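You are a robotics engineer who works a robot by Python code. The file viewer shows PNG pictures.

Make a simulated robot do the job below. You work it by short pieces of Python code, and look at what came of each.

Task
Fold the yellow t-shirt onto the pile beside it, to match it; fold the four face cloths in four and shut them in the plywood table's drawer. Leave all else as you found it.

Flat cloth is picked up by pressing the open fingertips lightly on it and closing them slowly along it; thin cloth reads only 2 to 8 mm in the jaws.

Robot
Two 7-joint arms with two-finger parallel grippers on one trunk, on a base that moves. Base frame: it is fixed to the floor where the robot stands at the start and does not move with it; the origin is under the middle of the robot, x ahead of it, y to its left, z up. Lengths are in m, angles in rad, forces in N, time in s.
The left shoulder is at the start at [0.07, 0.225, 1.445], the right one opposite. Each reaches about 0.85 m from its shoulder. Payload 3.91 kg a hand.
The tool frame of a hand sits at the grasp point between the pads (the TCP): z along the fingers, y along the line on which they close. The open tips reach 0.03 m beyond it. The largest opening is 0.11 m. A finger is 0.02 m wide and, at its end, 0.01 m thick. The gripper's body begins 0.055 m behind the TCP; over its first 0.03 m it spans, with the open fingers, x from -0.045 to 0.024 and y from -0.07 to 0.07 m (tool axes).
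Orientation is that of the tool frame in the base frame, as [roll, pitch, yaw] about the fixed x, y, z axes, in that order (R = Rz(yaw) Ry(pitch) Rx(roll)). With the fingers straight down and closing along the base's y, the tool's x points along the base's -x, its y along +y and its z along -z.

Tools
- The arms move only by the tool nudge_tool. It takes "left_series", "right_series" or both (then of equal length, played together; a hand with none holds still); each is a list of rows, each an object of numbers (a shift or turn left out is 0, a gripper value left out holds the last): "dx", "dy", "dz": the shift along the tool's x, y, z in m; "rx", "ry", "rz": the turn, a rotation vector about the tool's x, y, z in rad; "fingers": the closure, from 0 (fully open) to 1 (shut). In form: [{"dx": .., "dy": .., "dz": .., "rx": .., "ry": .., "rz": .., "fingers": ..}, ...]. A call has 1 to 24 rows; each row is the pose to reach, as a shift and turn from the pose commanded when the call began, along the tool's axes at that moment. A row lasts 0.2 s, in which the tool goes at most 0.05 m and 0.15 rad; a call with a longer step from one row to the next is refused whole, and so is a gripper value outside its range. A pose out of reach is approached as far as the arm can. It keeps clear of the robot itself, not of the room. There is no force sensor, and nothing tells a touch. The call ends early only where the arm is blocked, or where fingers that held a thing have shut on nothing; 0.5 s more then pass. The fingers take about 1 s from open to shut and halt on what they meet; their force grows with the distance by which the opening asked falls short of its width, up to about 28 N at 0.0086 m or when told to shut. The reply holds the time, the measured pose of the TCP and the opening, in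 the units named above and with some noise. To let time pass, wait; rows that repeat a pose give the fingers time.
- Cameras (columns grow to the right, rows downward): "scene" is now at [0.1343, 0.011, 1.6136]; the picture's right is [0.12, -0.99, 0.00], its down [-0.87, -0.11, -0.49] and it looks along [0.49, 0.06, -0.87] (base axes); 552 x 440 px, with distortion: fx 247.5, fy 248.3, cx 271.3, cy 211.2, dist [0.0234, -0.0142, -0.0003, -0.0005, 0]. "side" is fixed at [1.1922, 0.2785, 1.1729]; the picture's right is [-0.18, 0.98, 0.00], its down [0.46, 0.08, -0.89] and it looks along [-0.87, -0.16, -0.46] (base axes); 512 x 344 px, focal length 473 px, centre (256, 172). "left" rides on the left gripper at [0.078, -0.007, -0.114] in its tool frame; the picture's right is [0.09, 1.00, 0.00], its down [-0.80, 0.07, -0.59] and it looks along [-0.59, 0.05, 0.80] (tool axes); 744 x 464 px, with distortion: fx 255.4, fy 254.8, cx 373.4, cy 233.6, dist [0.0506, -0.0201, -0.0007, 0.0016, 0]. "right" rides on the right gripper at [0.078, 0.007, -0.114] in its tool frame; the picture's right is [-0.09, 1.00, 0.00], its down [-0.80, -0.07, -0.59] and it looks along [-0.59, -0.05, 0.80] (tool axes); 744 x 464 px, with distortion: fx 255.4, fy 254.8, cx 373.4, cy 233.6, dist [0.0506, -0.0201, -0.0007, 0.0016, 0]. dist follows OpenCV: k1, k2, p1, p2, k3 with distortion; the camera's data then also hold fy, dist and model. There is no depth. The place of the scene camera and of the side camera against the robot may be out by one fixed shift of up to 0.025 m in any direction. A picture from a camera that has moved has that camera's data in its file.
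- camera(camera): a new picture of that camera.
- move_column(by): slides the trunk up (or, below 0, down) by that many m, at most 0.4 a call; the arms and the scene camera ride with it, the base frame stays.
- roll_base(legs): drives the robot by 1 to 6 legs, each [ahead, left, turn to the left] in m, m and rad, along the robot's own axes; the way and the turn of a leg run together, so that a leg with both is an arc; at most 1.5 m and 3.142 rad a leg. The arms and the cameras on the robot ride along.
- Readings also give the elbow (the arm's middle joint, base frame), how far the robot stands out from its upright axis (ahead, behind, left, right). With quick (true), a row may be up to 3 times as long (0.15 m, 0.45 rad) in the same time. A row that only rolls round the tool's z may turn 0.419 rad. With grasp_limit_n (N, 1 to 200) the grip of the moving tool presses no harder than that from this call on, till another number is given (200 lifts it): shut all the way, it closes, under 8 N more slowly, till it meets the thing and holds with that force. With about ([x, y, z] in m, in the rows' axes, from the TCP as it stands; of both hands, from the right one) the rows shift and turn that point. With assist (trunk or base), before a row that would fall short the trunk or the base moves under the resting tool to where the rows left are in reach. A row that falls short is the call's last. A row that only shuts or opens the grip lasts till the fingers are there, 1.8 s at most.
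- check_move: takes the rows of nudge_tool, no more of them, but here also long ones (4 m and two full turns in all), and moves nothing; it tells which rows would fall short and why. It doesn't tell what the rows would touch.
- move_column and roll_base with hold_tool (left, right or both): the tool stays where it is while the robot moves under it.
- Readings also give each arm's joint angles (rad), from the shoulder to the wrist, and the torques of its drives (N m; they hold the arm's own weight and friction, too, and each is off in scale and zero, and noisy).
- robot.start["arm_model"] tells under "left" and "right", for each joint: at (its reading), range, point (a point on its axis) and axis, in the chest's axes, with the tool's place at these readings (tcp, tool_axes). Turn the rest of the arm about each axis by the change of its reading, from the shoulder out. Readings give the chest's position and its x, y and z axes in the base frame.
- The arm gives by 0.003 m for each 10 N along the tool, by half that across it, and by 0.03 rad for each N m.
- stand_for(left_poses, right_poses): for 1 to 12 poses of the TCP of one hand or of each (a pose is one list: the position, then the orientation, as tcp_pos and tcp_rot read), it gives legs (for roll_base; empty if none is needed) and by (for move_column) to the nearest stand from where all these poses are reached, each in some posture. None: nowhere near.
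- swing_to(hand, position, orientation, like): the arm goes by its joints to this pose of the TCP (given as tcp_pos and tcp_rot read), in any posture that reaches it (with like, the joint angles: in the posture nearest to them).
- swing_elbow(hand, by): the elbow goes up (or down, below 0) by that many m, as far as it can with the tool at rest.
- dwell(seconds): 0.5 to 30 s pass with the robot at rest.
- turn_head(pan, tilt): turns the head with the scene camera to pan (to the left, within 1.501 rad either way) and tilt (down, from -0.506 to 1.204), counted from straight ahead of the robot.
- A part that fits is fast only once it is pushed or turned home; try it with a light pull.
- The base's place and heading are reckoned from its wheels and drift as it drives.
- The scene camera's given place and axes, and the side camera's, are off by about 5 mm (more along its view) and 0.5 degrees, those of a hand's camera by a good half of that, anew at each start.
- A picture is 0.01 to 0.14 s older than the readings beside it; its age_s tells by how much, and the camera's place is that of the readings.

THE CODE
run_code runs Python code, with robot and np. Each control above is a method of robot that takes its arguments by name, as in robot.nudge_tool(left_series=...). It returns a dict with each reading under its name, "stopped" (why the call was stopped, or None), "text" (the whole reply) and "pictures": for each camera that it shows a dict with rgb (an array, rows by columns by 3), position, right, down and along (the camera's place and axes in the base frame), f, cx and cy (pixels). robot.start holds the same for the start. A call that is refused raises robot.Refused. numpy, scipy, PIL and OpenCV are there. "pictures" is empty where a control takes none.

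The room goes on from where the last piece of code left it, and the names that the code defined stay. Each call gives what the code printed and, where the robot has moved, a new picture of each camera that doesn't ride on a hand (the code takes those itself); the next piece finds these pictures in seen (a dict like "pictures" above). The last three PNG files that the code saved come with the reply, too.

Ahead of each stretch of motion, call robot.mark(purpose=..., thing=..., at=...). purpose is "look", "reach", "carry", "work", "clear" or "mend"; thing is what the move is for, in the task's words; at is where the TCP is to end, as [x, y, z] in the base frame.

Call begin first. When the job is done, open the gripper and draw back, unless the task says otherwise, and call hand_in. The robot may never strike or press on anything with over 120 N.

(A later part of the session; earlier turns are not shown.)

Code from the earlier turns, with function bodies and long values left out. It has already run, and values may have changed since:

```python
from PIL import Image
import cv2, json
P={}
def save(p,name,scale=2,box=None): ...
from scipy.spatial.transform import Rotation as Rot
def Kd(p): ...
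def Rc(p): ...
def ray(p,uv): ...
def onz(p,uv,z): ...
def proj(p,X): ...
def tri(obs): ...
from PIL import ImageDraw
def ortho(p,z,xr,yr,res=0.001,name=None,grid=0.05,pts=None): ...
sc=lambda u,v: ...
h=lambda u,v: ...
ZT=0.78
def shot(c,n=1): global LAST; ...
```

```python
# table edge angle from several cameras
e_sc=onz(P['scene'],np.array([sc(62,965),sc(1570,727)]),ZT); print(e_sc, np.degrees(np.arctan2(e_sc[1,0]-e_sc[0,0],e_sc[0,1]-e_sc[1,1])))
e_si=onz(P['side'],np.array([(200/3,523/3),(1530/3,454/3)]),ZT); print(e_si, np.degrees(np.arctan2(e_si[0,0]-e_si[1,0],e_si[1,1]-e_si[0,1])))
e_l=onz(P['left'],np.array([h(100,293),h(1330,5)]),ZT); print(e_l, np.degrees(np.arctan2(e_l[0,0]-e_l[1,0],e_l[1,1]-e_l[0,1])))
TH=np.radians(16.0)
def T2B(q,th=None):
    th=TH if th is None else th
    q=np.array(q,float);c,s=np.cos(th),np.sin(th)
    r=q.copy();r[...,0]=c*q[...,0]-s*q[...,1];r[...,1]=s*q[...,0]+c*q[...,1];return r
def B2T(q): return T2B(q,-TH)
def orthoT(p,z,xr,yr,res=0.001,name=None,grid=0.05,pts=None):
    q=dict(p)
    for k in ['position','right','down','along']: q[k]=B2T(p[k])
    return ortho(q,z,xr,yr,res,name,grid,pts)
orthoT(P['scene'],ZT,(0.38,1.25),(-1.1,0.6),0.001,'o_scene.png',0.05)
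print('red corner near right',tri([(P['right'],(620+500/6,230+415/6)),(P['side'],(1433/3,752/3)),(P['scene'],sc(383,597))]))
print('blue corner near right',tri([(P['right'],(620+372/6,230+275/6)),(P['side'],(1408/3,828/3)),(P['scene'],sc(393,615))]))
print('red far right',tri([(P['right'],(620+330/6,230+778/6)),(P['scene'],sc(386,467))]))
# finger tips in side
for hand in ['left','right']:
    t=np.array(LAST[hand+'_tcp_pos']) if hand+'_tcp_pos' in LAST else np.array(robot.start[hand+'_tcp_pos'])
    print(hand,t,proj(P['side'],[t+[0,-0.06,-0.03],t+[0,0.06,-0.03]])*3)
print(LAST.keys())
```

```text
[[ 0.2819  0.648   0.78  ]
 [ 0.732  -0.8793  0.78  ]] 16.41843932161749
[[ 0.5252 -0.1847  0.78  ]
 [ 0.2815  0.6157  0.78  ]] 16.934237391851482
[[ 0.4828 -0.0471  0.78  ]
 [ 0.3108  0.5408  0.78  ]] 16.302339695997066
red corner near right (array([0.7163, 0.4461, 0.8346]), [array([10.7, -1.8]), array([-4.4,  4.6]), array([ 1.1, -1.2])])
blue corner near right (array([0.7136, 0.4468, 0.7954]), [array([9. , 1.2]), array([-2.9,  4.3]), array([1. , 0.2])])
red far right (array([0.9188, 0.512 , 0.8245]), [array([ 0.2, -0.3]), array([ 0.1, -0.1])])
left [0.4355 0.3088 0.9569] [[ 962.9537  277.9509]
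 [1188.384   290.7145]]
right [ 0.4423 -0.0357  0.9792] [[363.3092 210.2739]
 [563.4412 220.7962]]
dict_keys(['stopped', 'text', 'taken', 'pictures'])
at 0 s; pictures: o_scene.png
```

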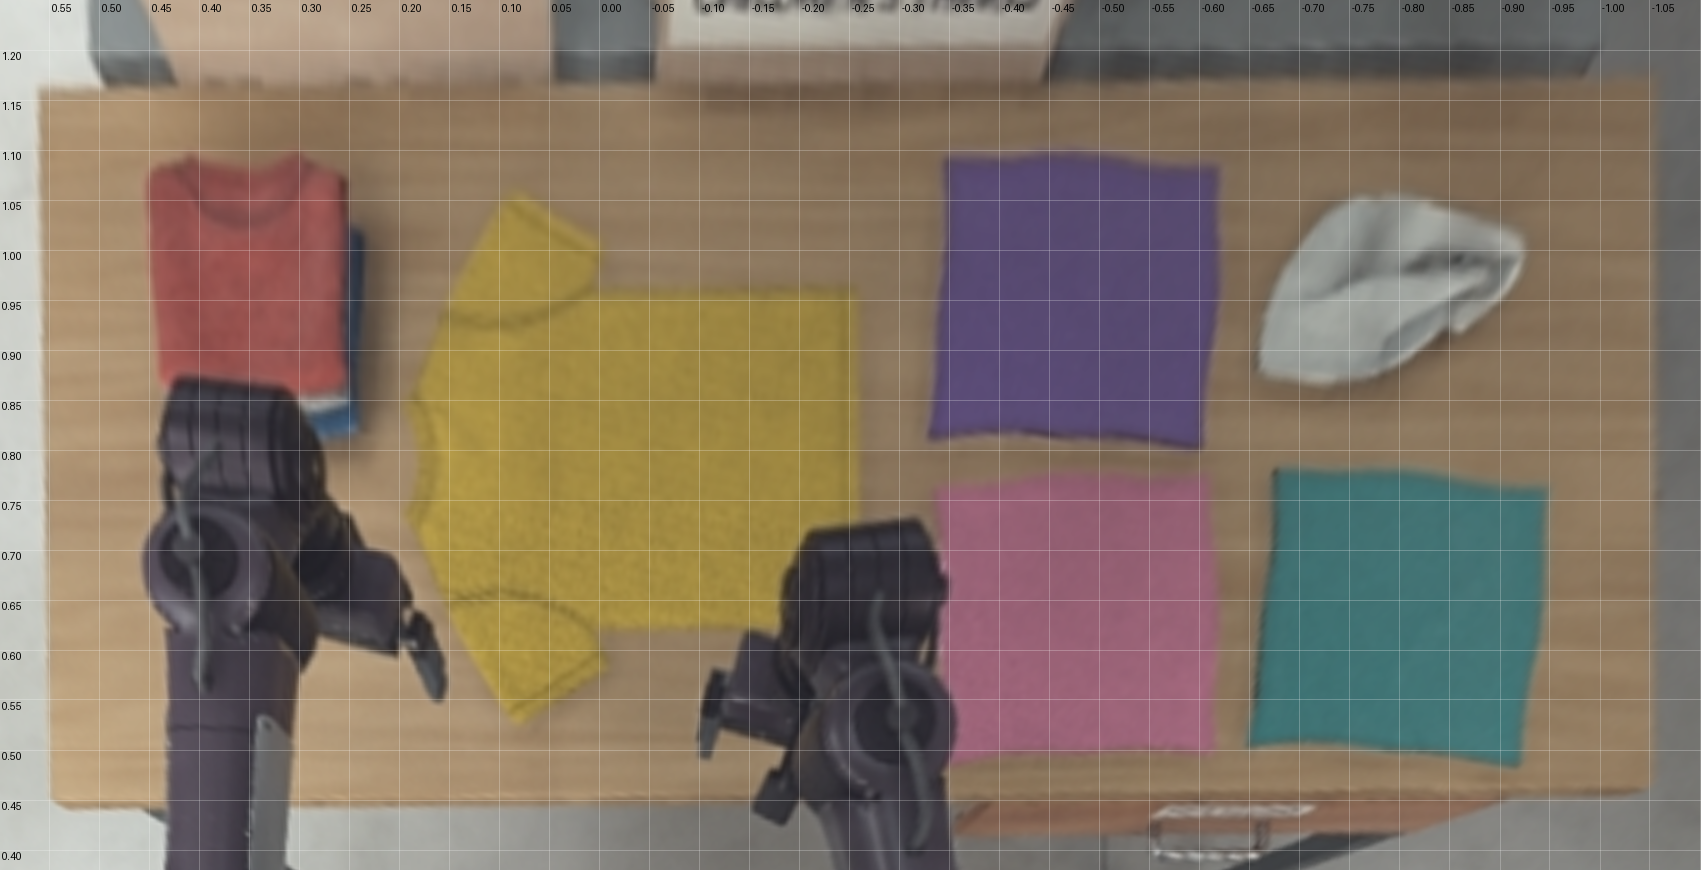

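```python
TH=np.radians(16.4)
from scipy.optimize import least_squares
AM=robot.start['arm_model']
def fk(hand,q):
    m=AM[hand];R=np.eye(3);t=np.zeros(3);pts=[]
    for i in range(7):
        p=np.array(m['point'][i]);a=np.array(m['axis'][i]);a=a/np.linalg.norm(a)
        pts.append(R@p+t)
        Ri=Rot.from_rotvec(a*(q[i]-m['at'][i])).as_matrix()
        t=t+R@(p-Ri@p);R=R@Ri
    return R@np.array(m['tcp'])+t,R@np.array(m['tool_axes']).T,np.array(pts)
R0=np.diag([-1.,1,-1])
def ori(yaw=0,lean=0,side=0):
    # table frame; degrees. lean>0: fingers point along the hand's forward; side>0: fingers point to the hand's left
    return (Rot.from_euler('z',yaw,degrees=True)*Rot.from_euler('y',-lean,degrees=True)*Rot.from_euler('x',side,degrees=True)).as_matrix()@R0
def ik(hand,tip,R,stand,q0=None):
    # stand: (u,v,heading deg in table frame, shoulder z)
    Rb=Rot.from_euler('z',stand[2],degrees=True).as_matrix()
    tcp=np.array(tip)-0.03*R[:,2]
    pt=Rb.T@(tcp-np.array([stand[0],stand[1],stand[3]]))-[0.003,0,0];Rt=Rb.T@R
    lo,hi=np.array(AM[hand]['range']).T
    qn=np.array(AM[hand]['at']); q0=qn if q0 is None else q0
    def f(q):
        p,Rr,_=fk(hand,q)
        return np.r_[(p-pt)*10,Rot.from_matrix(Rr@Rt.T).as_rotvec()*2,(q-q0)*0.01]
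    s=least_squares(f,np.clip(q0,lo+0.06,hi-0.06),bounds=(lo+0.05,hi-0.05))
    p,Rr,pts=fk(hand,s.x)
    W=pts@Rb.T+[stand[0],stand[1],stand[3]]
    return np.linalg.norm(p-pt),np.linalg.norm(Rot.from_matrix(Rr@Rt.T).as_rotvec()),s.x,W
def test(stand,L):
    for name,hand,tip,o in L:
        e,a,q,W=ik(hand,tip,ori(*o),stand)
        print('  %-14s %-5s err %.3f %.3f'%(name,hand,e,a),np.round(q,2),'elbow',np.round(W[3],2),'wrist',np.round(W[5],2))
L=[('near sleeve','left',(0.55,0.07,0.78),(0,30)),('near hem','right',(0.632,-0.23,0.78),(0,30)),
('near sl end','left',(0.85,0.07,0.79),(0,-45)),('near hem end','right',(0.77,-0.23,0.79),(0,-45)),
('far sleeve','left',(1.035,0.07,0.78),(0,0)),('far hem','right',(0.952,-0.23,0.78),(0,0)),
('far sl end','left',(0.73,0.07,0.79),(0,45)),('far hem end','right',(0.815,-0.23,0.79),(0,45))]
for st in [(0.25,-0.1,0,1.25),(0.3,-0.1,0,1.22),(0.36,-0.1,0,1.2)]:
    print(st);test(st,L)
```

```text
(0.25, -0.1, 0, 1.25)
  near sleeve    left  err 0.000 0.000 [-0.9   0.   -0.29  2.3   0.43 -0.84 -0.28] elbow [0.09 0.12 1.05] wrist [0.44 0.07 0.97]
  near hem       right err 0.000 0.000 [-0.24  0.57 -0.77  2.11  0.52 -1.16  0.42] elbow [ 0.27 -0.48  0.99] wrist [ 0.52 -0.23  0.97]
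  near sl end    left  err 0.050 0.233 [ 1.1  -0.07  0.02  0.12 -0.   -1.78  0.08] elbow [0.59 0.1  1.13] wrist [0.92 0.08 0.99]
  near hem end   right err 0.013 0.061 [ 1.04 -0.14  0.04  0.12  0.   -1.89  0.15] elbow [ 0.58 -0.28  1.12] wrist [ 0.9  -0.23  0.96]
  far sleeve     left  err 0.060 0.235 [ 1.14 -0.07 -0.03  0.12 -0.   -1.03  0.08] elbow [0.6  0.1  1.14] wrist [0.93 0.08 1.02]
  far hem        right err 0.015 0.065 [ 1.12 -0.14 -0.07  0.12 -0.   -1.18  0.15] elbow [ 0.59 -0.28  1.14] wrist [ 0.92 -0.23  1.01]
  far sl end     left  err 0.000 0.000 [-0.42 -0.1  -0.15  1.97  0.24 -0.76 -0.21] elbow [0.21 0.09 0.97] wrist [0.57 0.07 0.95]
  far hem end    right err 0.000 0.000 [ 0.03  0.28 -0.56  1.69  0.31 -0.89  0.35] elbow [ 0.34 -0.4   0.96] wrist [ 0.66 -0.23  0.95]
(0.3, -0.1, 0, 1.22)
  near sleeve    left  err 0.000 0.000 [-1.1   0.11 -0.37  2.45  0.53 -0.75 -0.29] elbow [0.11 0.15 1.07] wrist [0.44 0.07 0.97]
  near hem       right err 0.000 0.000 [-0.1   0.75 -1.14  2.27  0.99 -1.22  0.28] elbow [ 0.35 -0.52  0.99] wrist [ 0.52 -0.23  0.97]
  near sl end    left  err 0.019 0.087 [ 1.1  -0.08  0.03  0.12 -0.   -1.92  0.08] elbow [0.64 0.1  1.1 ] wrist [0.97 0.07 0.96]
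  near hem end   right err 0.026 0.006 [ 1.04 -0.2  -0.14  0.08  0.52 -1.96 -0.33] elbow [ 0.63 -0.26  1.09] wrist [ 0.94 -0.23  0.93]
  far sleeve     left  err 0.024 0.105 [ 1.17 -0.07 -0.03  0.12 -0.   -1.19  0.08] elbow [0.65 0.1  1.12] wrist [0.99 0.07 1.01]
  far hem        right err 0.000 0.000 [ 0.8  -0.11 -0.11  0.73 -0.03 -1.55  0.19] elbow [ 0.59 -0.29  1.03] wrist [ 0.95 -0.23  1.  ]
  far sl end     left  err 0.000 0.000 [-0.6  -0.08 -0.21  2.17  0.3  -0.77 -0.25] elbow [0.22 0.1  0.96] wrist [0.57 0.07 0.95]
  far hem end    right err 0.000 0.000 [-0.07  0.39 -0.63  1.92  0.45 -0.98  0.31] elbow [ 0.36 -0.43  0.94] wrist [ 0.66 -0.23  0.95]
(0.36, -0.1, 0, 1.2)
  near sleeve    left  err 0.009 0.023 [-0.51  0.91 -1.33  2.46  1.42 -0.7   0.03] elbow [0.33 0.35 1.02] wrist [0.43 0.07 0.96]
  near hem       right err 0.000 0.000 [-0.72  0.3  -0.79  2.41  1.17 -0.85 -0.49] elbow [ 0.25 -0.4   0.97] wrist [ 0.52 -0.23  0.97]
  near sl end    left  err 0.031 0.007 [ 1.09 -0.1  -0.    0.08  0.08 -1.96  0.02] elbow [0.7  0.1  1.08] wrist [1.02 0.07 0.93]
  near hem end   right err 0.080 0.428 [ 0.27 -0.16 -0.09  1.32 -0.   -1.96  0.18] elbow [ 0.52 -0.28  0.92] wrist [ 0.88 -0.23  0.91]
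  far sleeve     left  err 0.000 0.000 [ 0.91 -0.08 -0.06  0.62  0.05 -1.53  0.05] elbow [0.67 0.1  1.03] wrist [1.03 0.07 1.  ]
  far hem        right err 0.000 0.000 [ 0.54 -0.09 -0.16  1.2   0.01 -1.75  0.17] elbow [ 0.6  -0.29  0.96] wrist [ 0.95 -0.23  1.  ]
  far sl end     left  err 0.000 0.000 [-0.84 -0.07 -0.25  2.34  0.32 -0.69 -0.3 ] elbow [0.22 0.1  0.99] wrist [0.57 0.07 0.95]
  far hem end    right err 0.000 0.000 [-0.17  0.49 -0.75  2.11  0.72 -0.99  0.17] elbow [ 0.39 -0.45  0.93] wrist [ 0.66 -0.23  0.95]
at 0 s; pictures: none, as the robot has not moved
```

```python
def leanrange(hand,tip,stand,yaw=0):
    ok=[];q=None
    for l in range(-45,46,5):
        e,a,q_,W=ik(hand,tip,ori(yaw,l),stand)
        if e<0.001 and a<0.005 and q_[3]>0.3: ok.append(l)
    return (min(ok),max(ok)) if ok else None
for st in [(0.30,-0.09,0,1.27),(0.33,-0.09,0,1.27),(0.35,-0.1,0,1.24),(0.37,-0.1,0,1.25)]:
    print(st,[(n,leanrange(hd,t,st)) for n,hd,t,o in L])
```

```text
(0.3, -0.09, 0, 1.27) [('near sleeve', (-15, 45)), ('near hem', (-15, 45)), ('near sl end', (-25, 45)), ('near hem end', (-15, 45)), ('far sleeve', (25, 45)), ('far hem', (0, 45)), ('far sl end', (-15, 45)), ('far hem end', (-35, 45))]
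(0.33, -0.09, 0, 1.27) [('near sleeve', (-20, 45)), ('near hem', (-15, 45)), ('near sl end', (-35, 45)), ('near hem end', (-15, 45)), ('far sleeve', (15, 45)), ('far hem', (-10, 45)), ('far sl end', (-10, 45)), ('far hem end', (-20, 45))]
(0.35, -0.1, 0, 1.24) [('near sleeve', (-15, 45)), ('near hem', (-10, 45)), ('near sl end', (-10, 45)), ('near hem end', (-5, 45)), ('far sleeve', (5, 45)), ('far hem', (-15, 45)), ('far sl end', (-5, 45)), ('far hem end', (-10, 45))]
(0.37, -0.1, 0, 1.25) [('near sleeve', (-20, 40)), ('near hem', (-15, 45)), ('near sl end', (-10, 45)), ('near hem end', (-10, 45)), ('far sleeve', (0, 45)), ('far hem', (-20, 45)), ('far sl end', (-10, 45)), ('far hem end', (-10, 45))]
at 0 s; pictures: none, as the robot has not moved
```

```python
HANDS=['left','right']
ST=dict(robot.start)
CMD={}
RzT=Rot.from_euler('z',TH).as_matrix()
def meas(hand,r=None):
    r=r or ST
    R=RzT.T@Rot.from_euler('xyz',r[hand+'_tcp_rot']).as_matrix()
    return B2T(r[hand+'_tcp_pos'])+0.03*R[:,2],R
def sync(hands=HANDS):
    for hd in hands:
        t,R=meas(hd); w=CMD[hd][2] if hd in CMD else 0.11
        CMD[hd]=(t,R,w)
def base_pose():
    x,y,a=ST['robot x, y, heading']; q=B2T([x,y,0]); return np.array([q[0],q[1],np.degrees(a-TH),ST['chest position'][2]])
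def report():
    print('t',ST['t'],'stopped',ST['stopped'],'base',base_pose())
    for hd in HANDS:
        t,R=meas(hd);c=CMD[hd]
        print(' ',hd,'tip',t,'err mm',np.round((t-c[0])*1000,1),'rot err',np.round(Rot.from_matrix(R@c[1].T).as_rotvec(),3),'w',ST[hd+'_gripper_width'])
        print('     q',np.array(ST[hd+'_joint angles']),'tau',np.array(ST[hd+'_joint torques']),'elbow',B2T(ST[hd+'_elbow']))
def upd(r):
    global ST
    ST={**ST,**r}
def mark(purpose,thing,at):
    robot.mark(purpose=purpose,thing=thing,at=[round(float(x),3) for x in T2B(at)])
def leg_to(u,v,hdg):
    b=base_pose();a=np.radians(b[2]);d=np.array([u-b[0],v-b[1]])
    d=np.array([[np.cos(a),np.sin(a)],[-np.sin(a),np.cos(a)]])@d
    w=np.radians(hdg)-a
    V=np.eye(2) if abs(w)<1e-4 else np.array([[np.sin(w),-(1-np.cos(w))],[1-np.cos(w),np.sin(w)]])/w
    l=np.linalg.solve(V,d)
    return [float(l[0]),float(l[1]),float(w)]
sync()
lg=leg_to(0.29,-0.09,0);print(lg)
mark('reach','yellow t-shirt',(0.72,0.22,0.957))
r=robot.roll_base(legs=[lg]);upd(r);sync();print(r['text']);report()
```

```text
[0.2995157976097226, -0.04995928089581446, 0.28923399732707]
t: 2.6
left_tcp_pos: [0.6338, 0.4073, 0.9579]
left_tcp_rot: [-3.14, 0.0, -2.861]
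left_gripper_width: 0.11
left_joint angles: [-0.028, -0.012, 0.244, 1.669, -0.073, -1.637, -0.171]
left_joint torques: [8.65, 1.93, -0.13, 7.4, -0.01, 0.21, 0.01]
left_elbow: [0.318, 0.231, 1.145]
right_tcp_pos: [0.7349, 0.0784, 0.98]
right_tcp_rot: [-3.14, 0.0, -2.861]
right_gripper_width: 0.11
right_joint angles: [0.105, -0.044, -0.497, 1.573, 0.098, -1.684, 0.401]
right_joint torques: [10.36, -4.88, 0.5, 7.71, -0.19, 0.08, 0.07]
right_elbow: [0.473, -0.171, 1.149]
trunk travel left (down, up): [-0.94, 0.0]
robot x, y, heading: [0.3044, -0.0062, 0.283]
stands out: [0.49, 0.26, 0.38, 0.28]
chest position: [0.3039, -0.0072, 1.4448]
chest axes: [[0.961, 0.2765, -0.0011], [-0.2765, 0.961, -0.0009], [0.0008, 0.0011, 1.0]]
head pan, tilt: [0.12, 1.056]
t 2.6 stopped None base [ 0.2903 -0.0919 -0.1853  1.4448]
  left tip [0.723  0.2117 0.9279] err mm [0. 0. 0.] rot err [0. 0. 0.] w 0.11
     q [-0.028 -0.012  0.244  1.669 -0.073 -1.637 -0.171] tau [ 8.65  1.93 -0.13  7.4  -0.01  0.21  0.01] elbow [0.3703 0.1318 1.145 ]
  right tip [ 0.7271 -0.1323  0.95  ] err mm [0. 0. 0.] rot err [0. 0. 0.] w 0.11
     q [ 0.105 -0.044 -0.497  1.573  0.098 -1.684  0.401] tau [10.36 -4.88  0.5   7.71 -0.19  0.08  0.07] elbow [ 0.4055 -0.2976  1.149 ]
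at 3 s; pictures: scene, side
```

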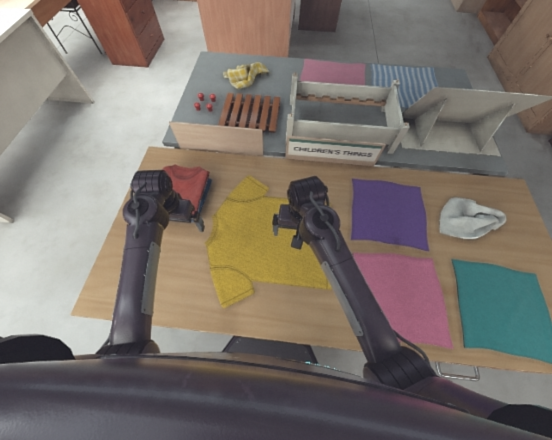

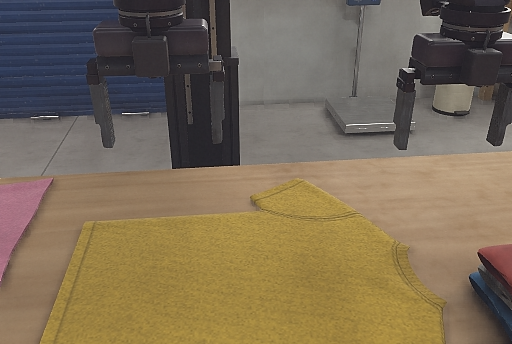

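```python
P0=dict(P)
P={c:shot(c,3) for c in ['scene','side','left','right']}
P1=dict(P)
save(P['left'],'left.png',2);save(P['right'],'right.png',2)
orthoT(P['scene'],ZT,(0.38,1.25),(-1.1,0.6),0.001,'o_scene.png',0.05)
```

```text
at 3 s; pictures: left.png, right.png, o_scene.png
```

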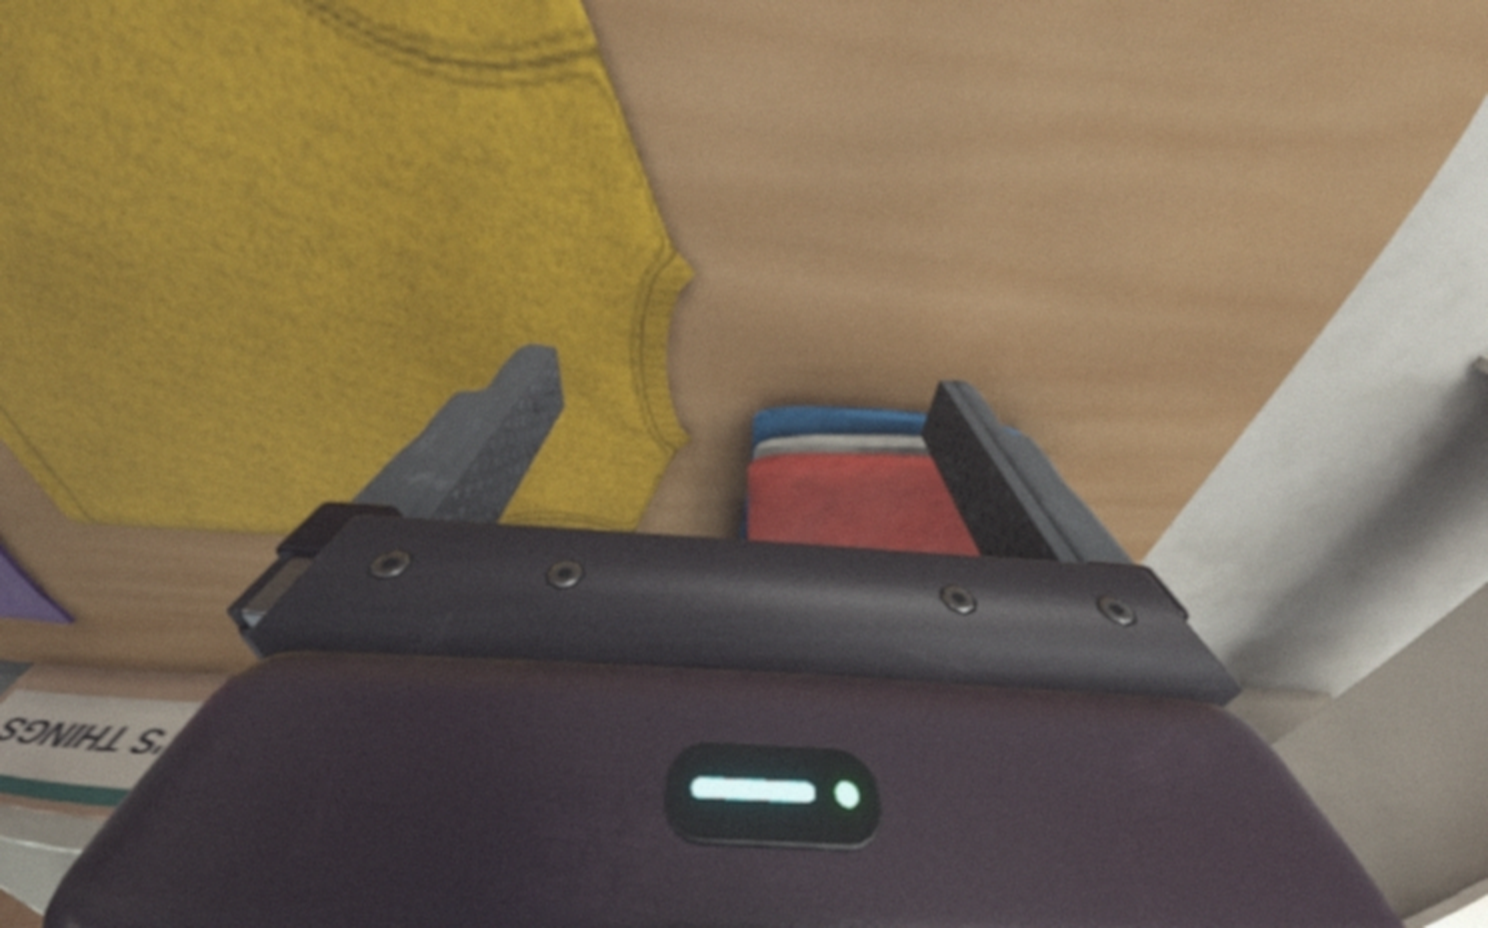

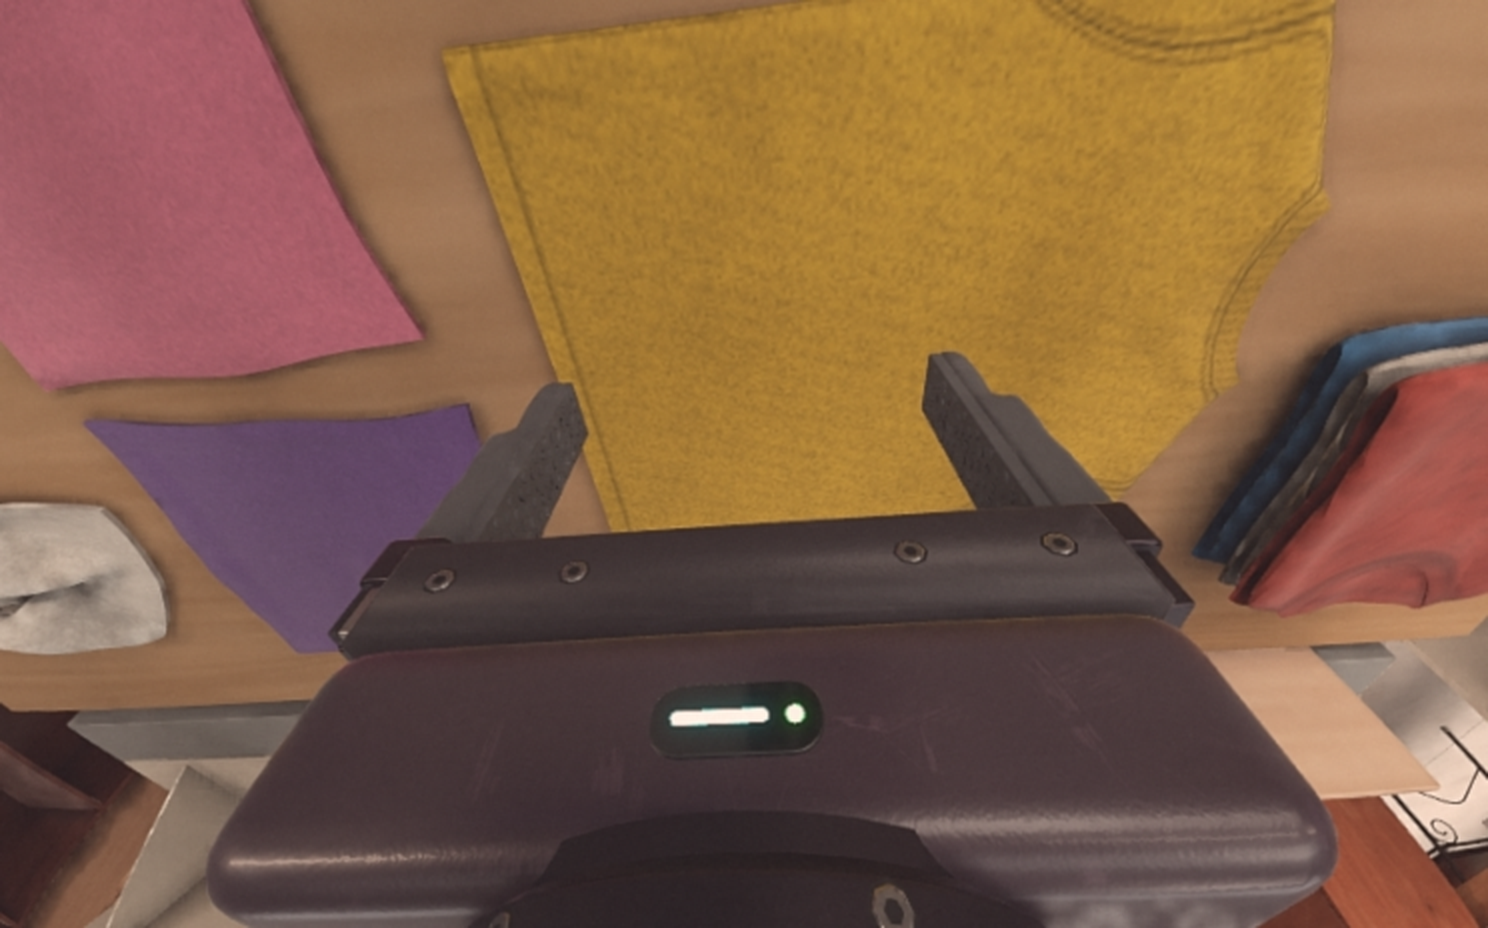

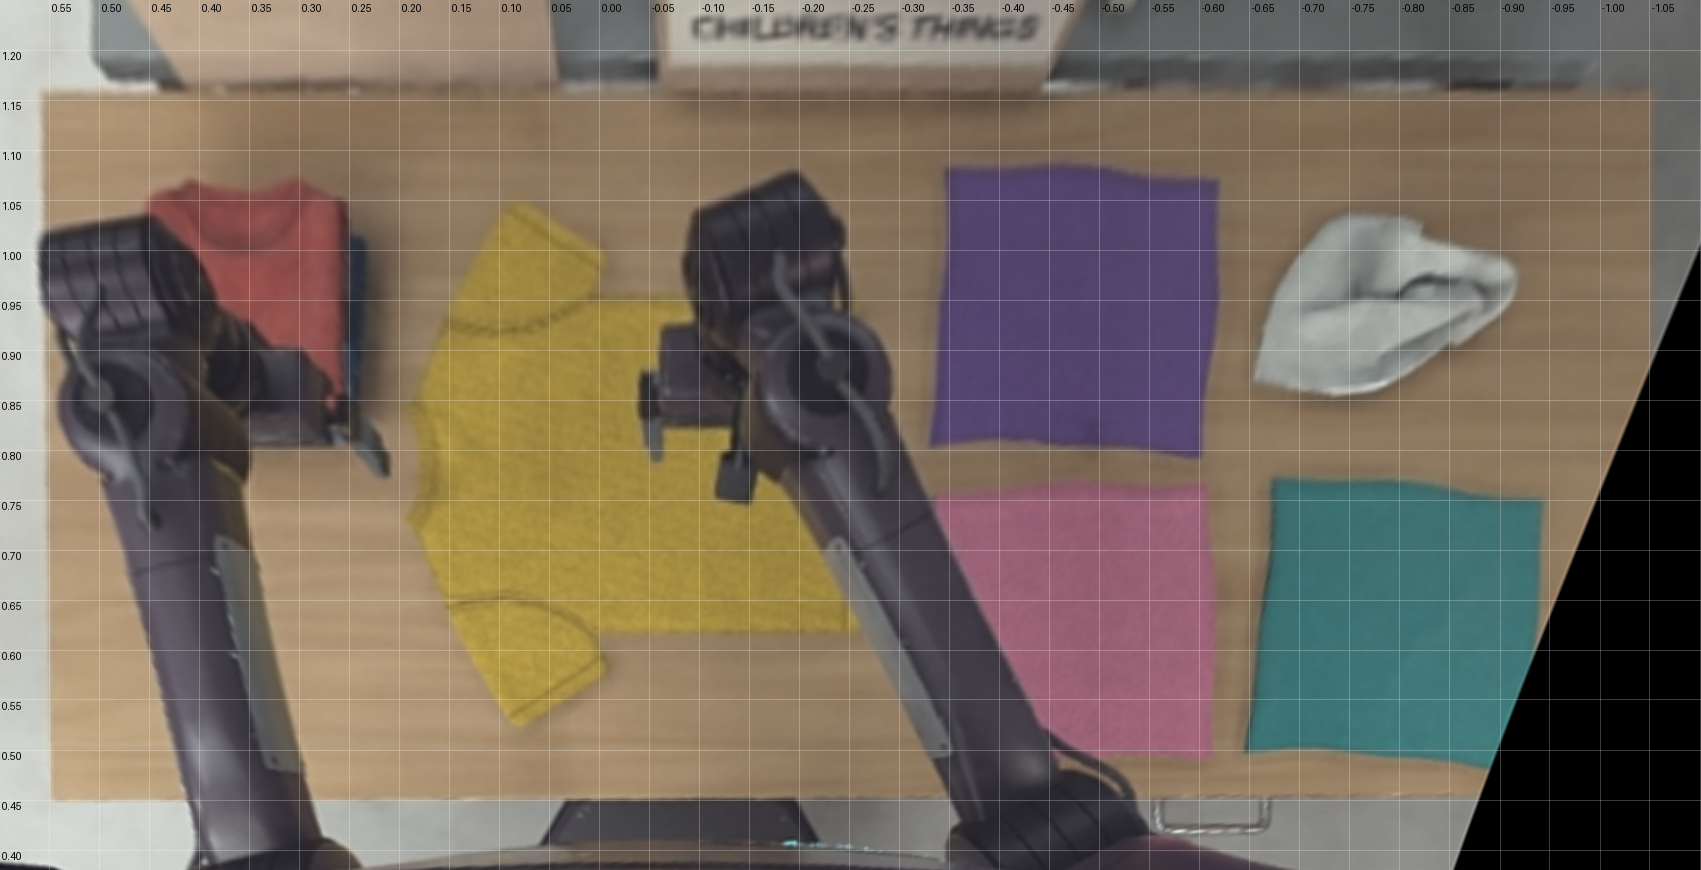

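```python
def gray(im):
    g=cv2.cvtColor(im,cv2.COLOR_RGB2GRAY).astype(np.float32)
    return cv2.GaussianBlur(g,(0,0),1.2)-cv2.GaussianBlur(g,(0,0),8)
def shift(pa,pb,z,xr,yr,res=0.001,m=20):
    A=gray(orthoT(pa,z,xr,yr,res));B=gray(orthoT(pb,z,(xr[0]-m*res,xr[1]+m*res),(yr[0]-m*res,yr[1]+m*res),res))
    c=cv2.matchTemplate(B,A,cv2.TM_CCOEFF_NORMED);_,mx,_,loc=cv2.minMaxLoc(c)
    x,y=loc
    def sub(a,b,c_): 
        d=a-2*b+c_; return 0 if d==0 else 0.5*(a-c_)/d
    dx=sub(c[y,x-1],c[y,x],c[y,x+1]) if 0<x<c.shape[1]-1 else 0
    dy=sub(c[y-1,x],c[y,x],c[y+1,x]) if 0<y<c.shape[0]-1 else 0
    return np.round([-(y+dy-m)*res*1000,-(x+dx-m)*res*1000,mx],2)  # b minus a, mm
for z in [0.775,0.78,0.785,0.79]:
    print(z,'L-R',shift(P['left'],P['right'],z,(0.635,0.72),(0.02,0.15)),shift(P['left'],P['right'],z,(0.66,0.75),(-0.12,0.0)),
      'L-side',shift(P['left'],P['side'],z,(0.635,0.72),(0.02,0.15)),'R-side',shift(P['right'],P['side'],z,(0.635,0.72),(0.02,0.15)),shift(P['right'],P['side'],z,(0.61,0.72),(-0.28,-0.18)),
      'R0-R1',shift(P0['right'],P['right'],z,(0.64,0.8),(0.1,0.21)))
a=orthoT(P['left'],0.783,(0.5,1.1),(-0.35,0.45),0.001,'a.png');b=orthoT(P['right'],0.783,(0.5,1.1),(-0.35,0.45),0.001,'b.png')
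```

```text
0.775 L-R [7.43 8.65 0.36] [ 5.48 13.18  0.79] L-side [-20.    20.     0.77] R-side [-8.98  7.87  0.31] [1.1  5.81 0.43] R0-R1 [-3.67  2.08  0.18]
0.78 L-R [7.42 3.25 0.36] [5.53 7.59 0.79] L-side [-12.16  15.93   0.78] R-side [-2.    4.15  0.32] [-17.46   5.99   0.57] R0-R1 [1.96 2.16 0.25]
0.785 L-R [ 7.38 -2.09  0.35] [5.5  2.02 0.81] L-side [-4.61 11.76  0.77] R-side [5.41 4.54 0.31] [-9.96  6.19  0.53] R0-R1 [5.83 2.2  0.27]
0.79 L-R [ 7.38 -7.53  0.34] [ 5.49 -3.58  0.81] L-side [2.97 7.48 0.79] R-side [12.77  5.81  0.3 ] [-2.45  6.42  0.49] R0-R1 [11.84  2.32  0.4 ]
at 3 s; pictures: a.png, b.png
```

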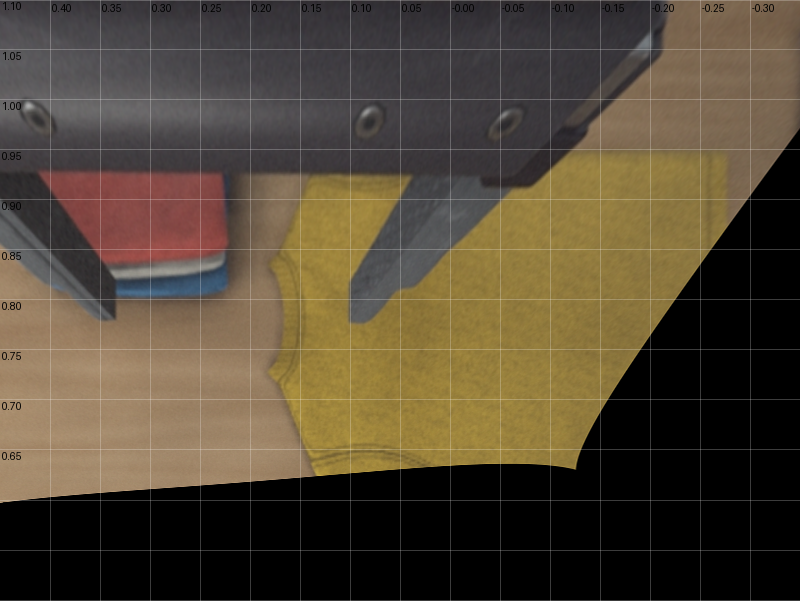

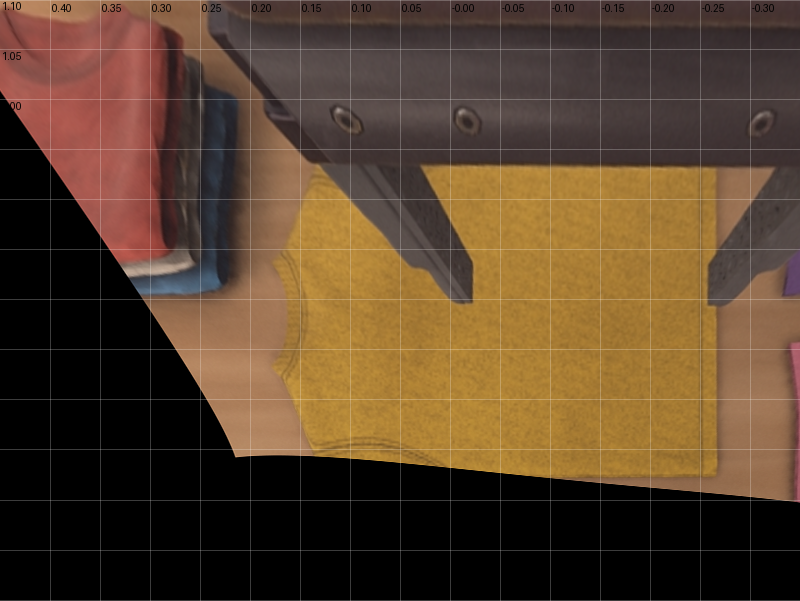

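```python
from scipy.interpolate import PchipInterpolator,CubicSpline
import copy
def params(R):
    e=Rot.from_matrix(R@R0.T).as_euler('ZYX',degrees=True); return np.array([e[0],-e[1],e[2]])
def cur(hand):
    t,R,w=CMD[hand]; return np.r_[t,params(R),w]
def K(tip,o,w): return np.r_[tip,(list(o)+[0,0,0])[:3],w].astype(float)
def rows_for(hand,seq):
    t0,Rc0,w0=CMD[hand];c0=t0-0.03*Rc0[:,2];out=[];wl=w0
    for k in seq:
        R=ori(*k[3:6]);c=k[:3]-0.03*R[:,2]
        d=Rc0.T@(c-c0);rv=Rot.from_matrix(Rc0.T@R).as_rotvec()
        row=dict(dx=d[0],dy=d[1],dz=d[2],rx=rv[0],ry=rv[1],rz=rv[2])
        w=k[6]
        if abs(w-wl)>=0.0035 or (w<=0 and wl>0):
            row['fingers']=float(np.clip(1-w/0.11,0,1));wl=w
        out.append({a:round(float(b),5) for a,b in row.items()})
    return out,wl
def steps(hand,seq):
    a=[cur(hand)]+list(seq);mp=0;mr=0
    for p,q in zip(a[:-1],a[1:]):
        Rp,Rq=ori(*p[3:6]),ori(*q[3:6])
        mp=max(mp,np.linalg.norm((q[:3]-0.03*Rq[:,2])-(p[:3]-0.03*Rp[:,2])));mr=max(mr,np.linalg.norm(Rot.from_matrix(Rp.T@Rq).as_rotvec()))
    return mp,mr
def ease(n,a=0.3):
    s=np.arange(1,n+1)/n
    return (1-a*2)*s+a*2*(3*s**2-2*s**3)
def curve(hand,keys,n,ts=None,a=0.3,start=None):
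    k=np.array([cur(hand) if start is None else start]+list(keys))
    for i in range(1,len(k)): k[i,3]=k[i-1,3]+((k[i,3]-k[i-1,3]+180)%360-180)
    if ts is None:
        d=np.linalg.norm(np.diff(k[:,:3],axis=0),axis=1)+0.002*np.linalg.norm(np.diff(k[:,3:6],axis=0),axis=1)+1e-4
        ts=np.r_[0,np.cumsum(d)]/d.sum()
    f=PchipInterpolator(ts,k,axis=0)
    return list(f(ease(n,a)))
def plan(vmax=0.04,rmax=0.13,nmin=2,ts=None,a=0.3,**keys):
    for n in range(nmin,200):
        S={hd:curve(hd,k,n,ts,a) for hd,k in keys.items()}
        st=[steps(hd,s) for hd,s in S.items()]
        if max(x[0] for x in st)<=vmax and max(x[1] for x in st)<=rmax: return S
def check(S):
    kw={hd+'_series':rows_for(hd,s if len(s)<=24 else [s[i] for i in np.linspace(0,len(s)-1,24).round().astype(int)])[0] for hd,s in S.items()}
    r=robot.check_move(**kw);print('check:',r['text']);return r
LOG=[]
def play(S,quiet=False,**opt):
    n=len(next(iter(S.values())));nc=int(np.ceil(n/24));cuts=np.linspace(0,n,nc+1).round().astype(int)
    for i,j in zip(cuts[:-1],cuts[1:]):
        kw={};wl={}
        for hd,s in S.items(): kw[hd+'_series'],wl[hd]=rows_for(hd,s[i:j])
        r=robot.nudge_tool(**kw,**opt);upd(r)
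        for hd,s in S.items(): CMD[hd]=(s[j-1][:3].copy(),ori(*s[j-1][3:6]),wl[hd])
        LOG.append((copy.deepcopy(CMD),{k:v for k,v in r.items() if k!='pictures'}))
        if r['stopped']:
            print('STOPPED',r['stopped']);print(r['text']);break
    if not quiet: report()
    return r
def go(chk=False,opt={},**kw):
    S=plan(**kw);print('rows',len(next(iter(S.values()))))
    if chk: check(S)
    return play(S,**opt)
def tipfor(contact,o):
    # tip centre for which the lowest edge of the fingertip is at contact
    R=ori(*o);s=-np.sign(R[2,0])*min(1,abs(R[2,0])/0.1)
    return np.array(contact,float)-0.01*s*R[:,0]
mark('reach','yellow t-shirt',(0.53,0.06,0.85))
r=robot.move_column(by=-0.17,hold_tool='both');upd(r);report();print(r['pictures'].keys())
sync()
oL=(0,30);oR=(0,30)
gL=np.array([0.549,0.060,0.78]);gR=np.array([0.634,-0.237,0.78])
S=plan(left=[K(tipfor(gL+[-0.005,0,0.035],oL),oL,0.035)],right=[K(tipfor(gR+[-0.005,0,0.035],oR),oR,0.035)])
print(len(S['left']));check(S)
```

```text
t 3.5 stopped None base [ 0.2908 -0.0919 -0.1853  1.4416]
  left tip [0.7258 0.2117 0.9269] err mm [ 2.8  0.  -1. ] rot err [ 0.     0.002 -0.   ] w 0.11
     q [-0.026 -0.012  0.244  1.674 -0.072 -1.646 -0.173] tau [ 8.57  1.83 -0.05  7.27 -0.1   0.15 -0.08] elbow [0.3712 0.1315 1.141 ]
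  right tip [ 0.7299 -0.1325  0.9491] err mm [ 2.8 -0.2 -0.9] rot err [ 0.     0.002 -0.   ] w 0.11
     q [ 0.108 -0.044 -0.497  1.578  0.099 -1.693  0.4  ] tau [10.07 -5.44  0.4   7.69 -0.15  0.05  0.12] elbow [ 0.4067 -0.2969  1.146 ]
dict_keys([])
9
check: every row is in reach
at 3 s; pictures: scene, side
```

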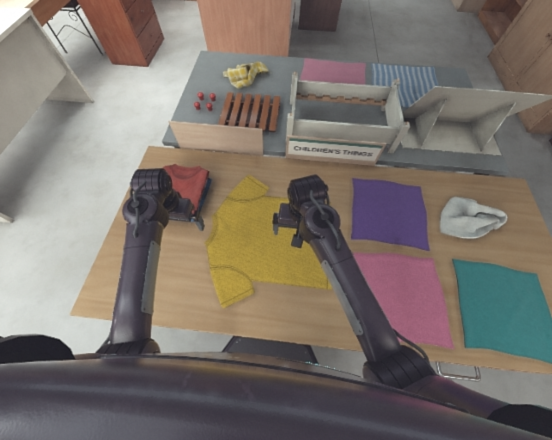

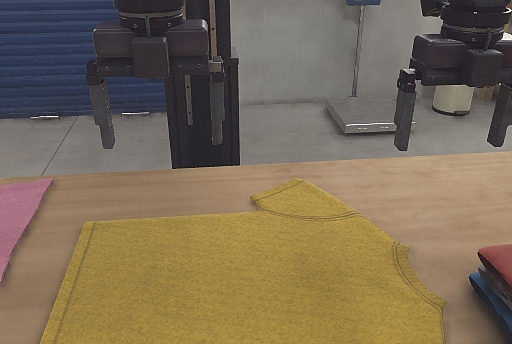

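```python
print(r['text']); print(r.keys())
```

```text
t: 3.5
left_tcp_pos: [0.6365, 0.4081, 0.9569]
left_tcp_rot: [-3.14, -0.002, -2.861]
left_gripper_width: 0.11
left_joint angles: [-0.026, -0.012, 0.244, 1.674, -0.072, -1.646, -0.173]
left_joint torques: [8.57, 1.83, -0.05, 7.27, -0.1, 0.15, -0.08]
left_elbow: [0.319, 0.231, 1.141]
left hand out of reach, approached as far as the arm can: row 1
right_tcp_pos: [0.7377, 0.079, 0.9791]
right_tcp_rot: [-3.14, -0.002, -2.861]
right_gripper_width: 0.11
right_joint angles: [0.108, -0.044, -0.497, 1.578, 0.099, -1.693, 0.4]
right_joint torques: [10.07, -5.44, 0.4, 7.69, -0.15, 0.05, 0.12]
right_elbow: [0.474, -0.17, 1.146]
trunk travel left (down, up): [-0.936, 0.004]
robot x, y, heading: [0.3049, -0.0061, 0.283]
stands out: [0.49, 0.26, 0.38, 0.28]
chest position: [0.3069, -0.0065, 1.4416]
chest axes: [[0.961, 0.2767, -0.003], [-0.2767, 0.961, -0.0008], [0.0026, 0.0016, 1.0]]
head pan, tilt: [0.12, 1.056]
dict_keys(['stopped', 'text', 't', 'left_tcp_pos', 'left_tcp_rot', 'left_gripper_width', 'left_joint angles', 'left_joint torques', 'left_elbow', 'left hand out of reach, approached as far as the arm can', 'right_tcp_pos', 'right_tcp_rot', 'right_gripper_width', 'right_joint angles', 'right_joint torques', 'right_elbow', 'trunk travel left (down, up)', 'robot x, y, heading', 'stands out', 'chest position', 'chest axes', 'head pan, tilt', 'pictures'])
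at 3 s; pictures: none, as the robot has not moved
```

```python
def report():
    print('t',ST['t'],'stopped',ST['stopped'],'base',base_pose())
    for l in ST['text'].split('\n'):
        if 'reach' in l or 'block' in l or 'short' in l or 'nothing' in l or 'assist' in l: print('  !!',l)
    for hd in HANDS:
        t,R=meas(hd);c=CMD[hd]
        print(' ',hd,'tip',t,'err mm',np.round((t-c[0])*1000,1),'rot err',np.round(Rot.from_matrix(R@c[1].T).as_rotvec(),3),'w',ST[hd+'_gripper_width'])
        print('     q',np.array(ST[hd+'_joint angles']),'tau',np.array(ST[hd+'_joint torques']),'elbow',B2T(ST[hd+'_elbow']))
play(S)
P2={c:shot(c,3) for c in ['scene','side','left','right']}
save(P2['left'],'left.png',2);save(P2['right'],'right.png',2)
```

```text
t 6.4 stopped None base [ 0.2908 -0.0919 -0.1853  1.4416]
  left tip [0.5509 0.0593 0.8209] err mm [-1.8 -0.7  0.9] rot err [ 0.003 -0.001  0.002] w 0.0352
     q [-0.812 -0.028 -0.225  1.796  0.258 -0.452 -0.084] tau [-2.92 -1.56 -1.1   6.42 -0.25  0.75 -0.03] elbow [0.1549 0.1191 1.221 ]
  right tip [ 0.6363 -0.2381  0.8214] err mm [-1.4 -1.1  1.4] rot err [ 0.003 -0.001 -0.002] w 0.0352
     q [-0.325  0.459 -0.738  1.682  0.394 -0.735  0.531] tau [2.14 1.74 1.62 6.87 0.38 0.38 0.09] elbow [ 0.2824 -0.4396  1.177 ]
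at 6 s; pictures: scene, side, left.png, right.png
```

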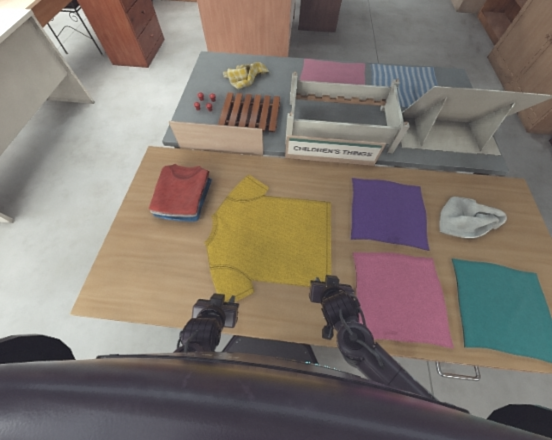

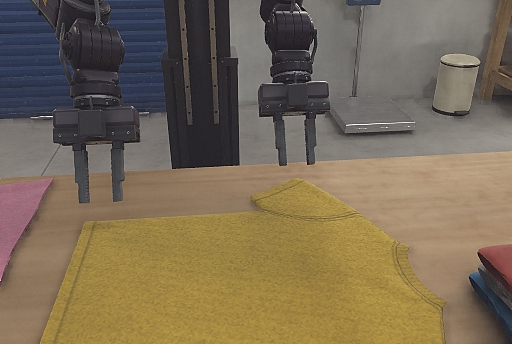

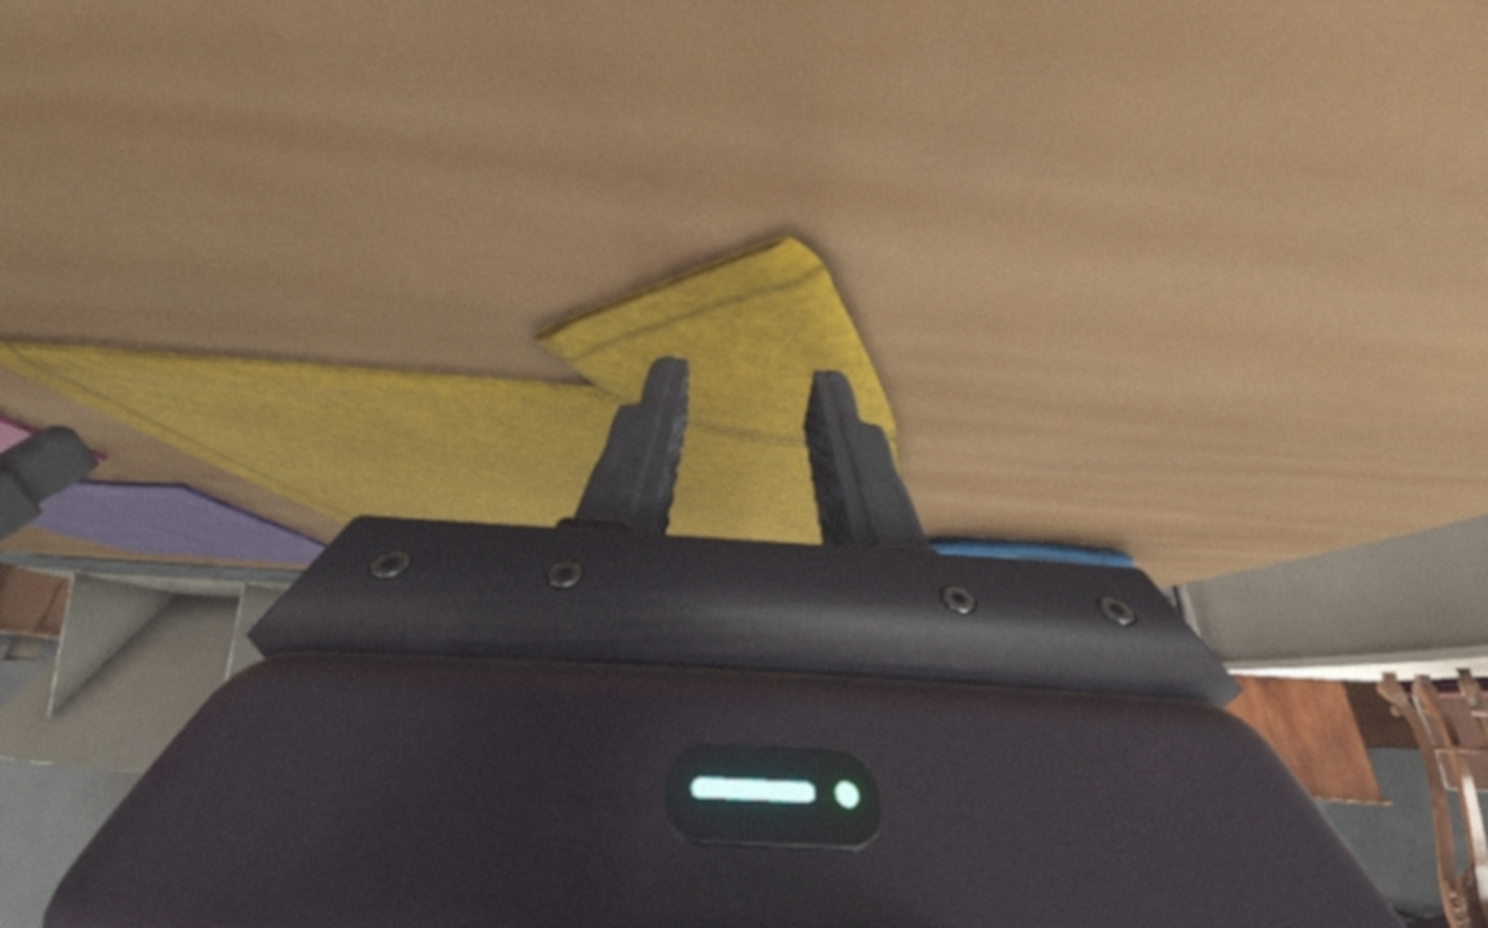

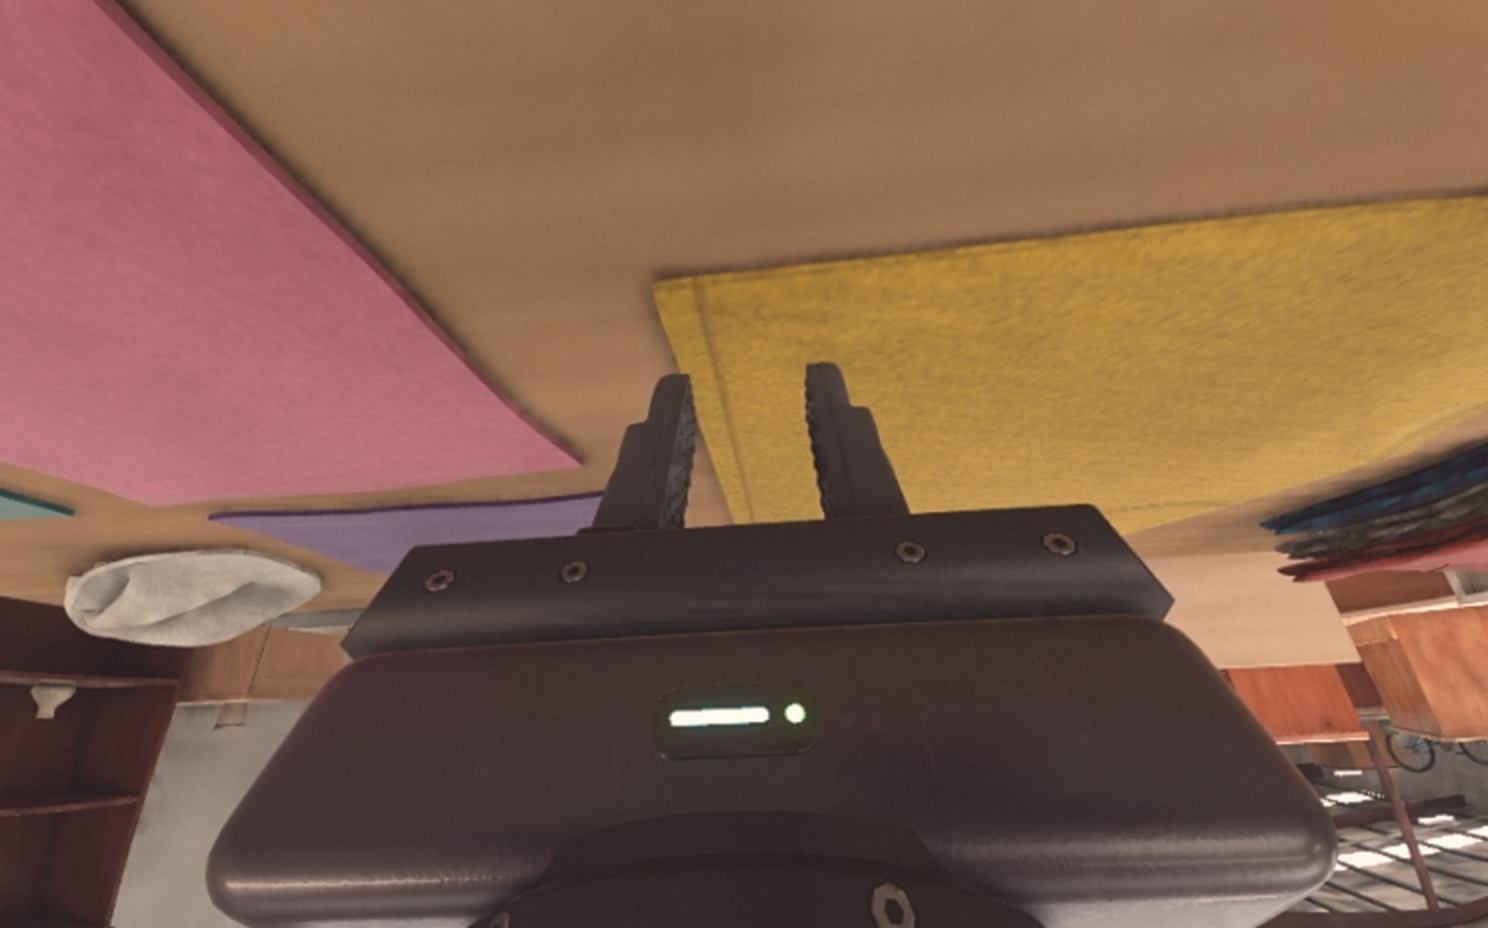

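```python
r=robot.move_column(by=-0.16,hold_tool='both');upd(r);report()
P3={c:shot(c,3) for c in ['scene','side','left','right']}
orthoT(P3['scene'],0.783,(0.42,1.2),(-0.4,0.58),0.0007,'o_scene.png',0.05)
orthoT(P3['left'],0.783,(0.48,0.72),(-0.1,0.22),0.0004,'a.png',0.02);orthoT(P3['right'],0.783,(0.56,0.8),(-0.4,-0.08),0.0004,'b.png',0.02);
```

```text
t 9.0 stopped None base [ 0.2908 -0.0919 -0.1853  1.3108]
  !! left hand out of reach, approached as far as the arm can: row 1
  left tip [0.5511 0.0593 0.8214] err mm [-1.6 -0.7  1.4] rot err [ 0.003 -0.001  0.   ] w 0.0352
     q [-1.023 -0.03  -0.33   2.267  0.436 -0.672 -0.3  ] tau [-4.   -1.86 -1.52  6.9  -0.45  0.72 -0.05] elbow [0.1136 0.1167 1.139 ]
  right tip [ 0.6365 -0.238   0.8218] err mm [-1.2 -1.   1.8] rot err [ 0.003 -0.    -0.002] w 0.0352
     q [-0.37   0.611 -0.75   2.136  0.571 -1.052  0.387] tau [2.37 1.8  1.7  7.71 0.09 0.55 0.18] elbow [ 0.2779 -0.48    1.069 ]
at 9 s; pictures: scene, side, o_scene.png, a.png, b.png
```

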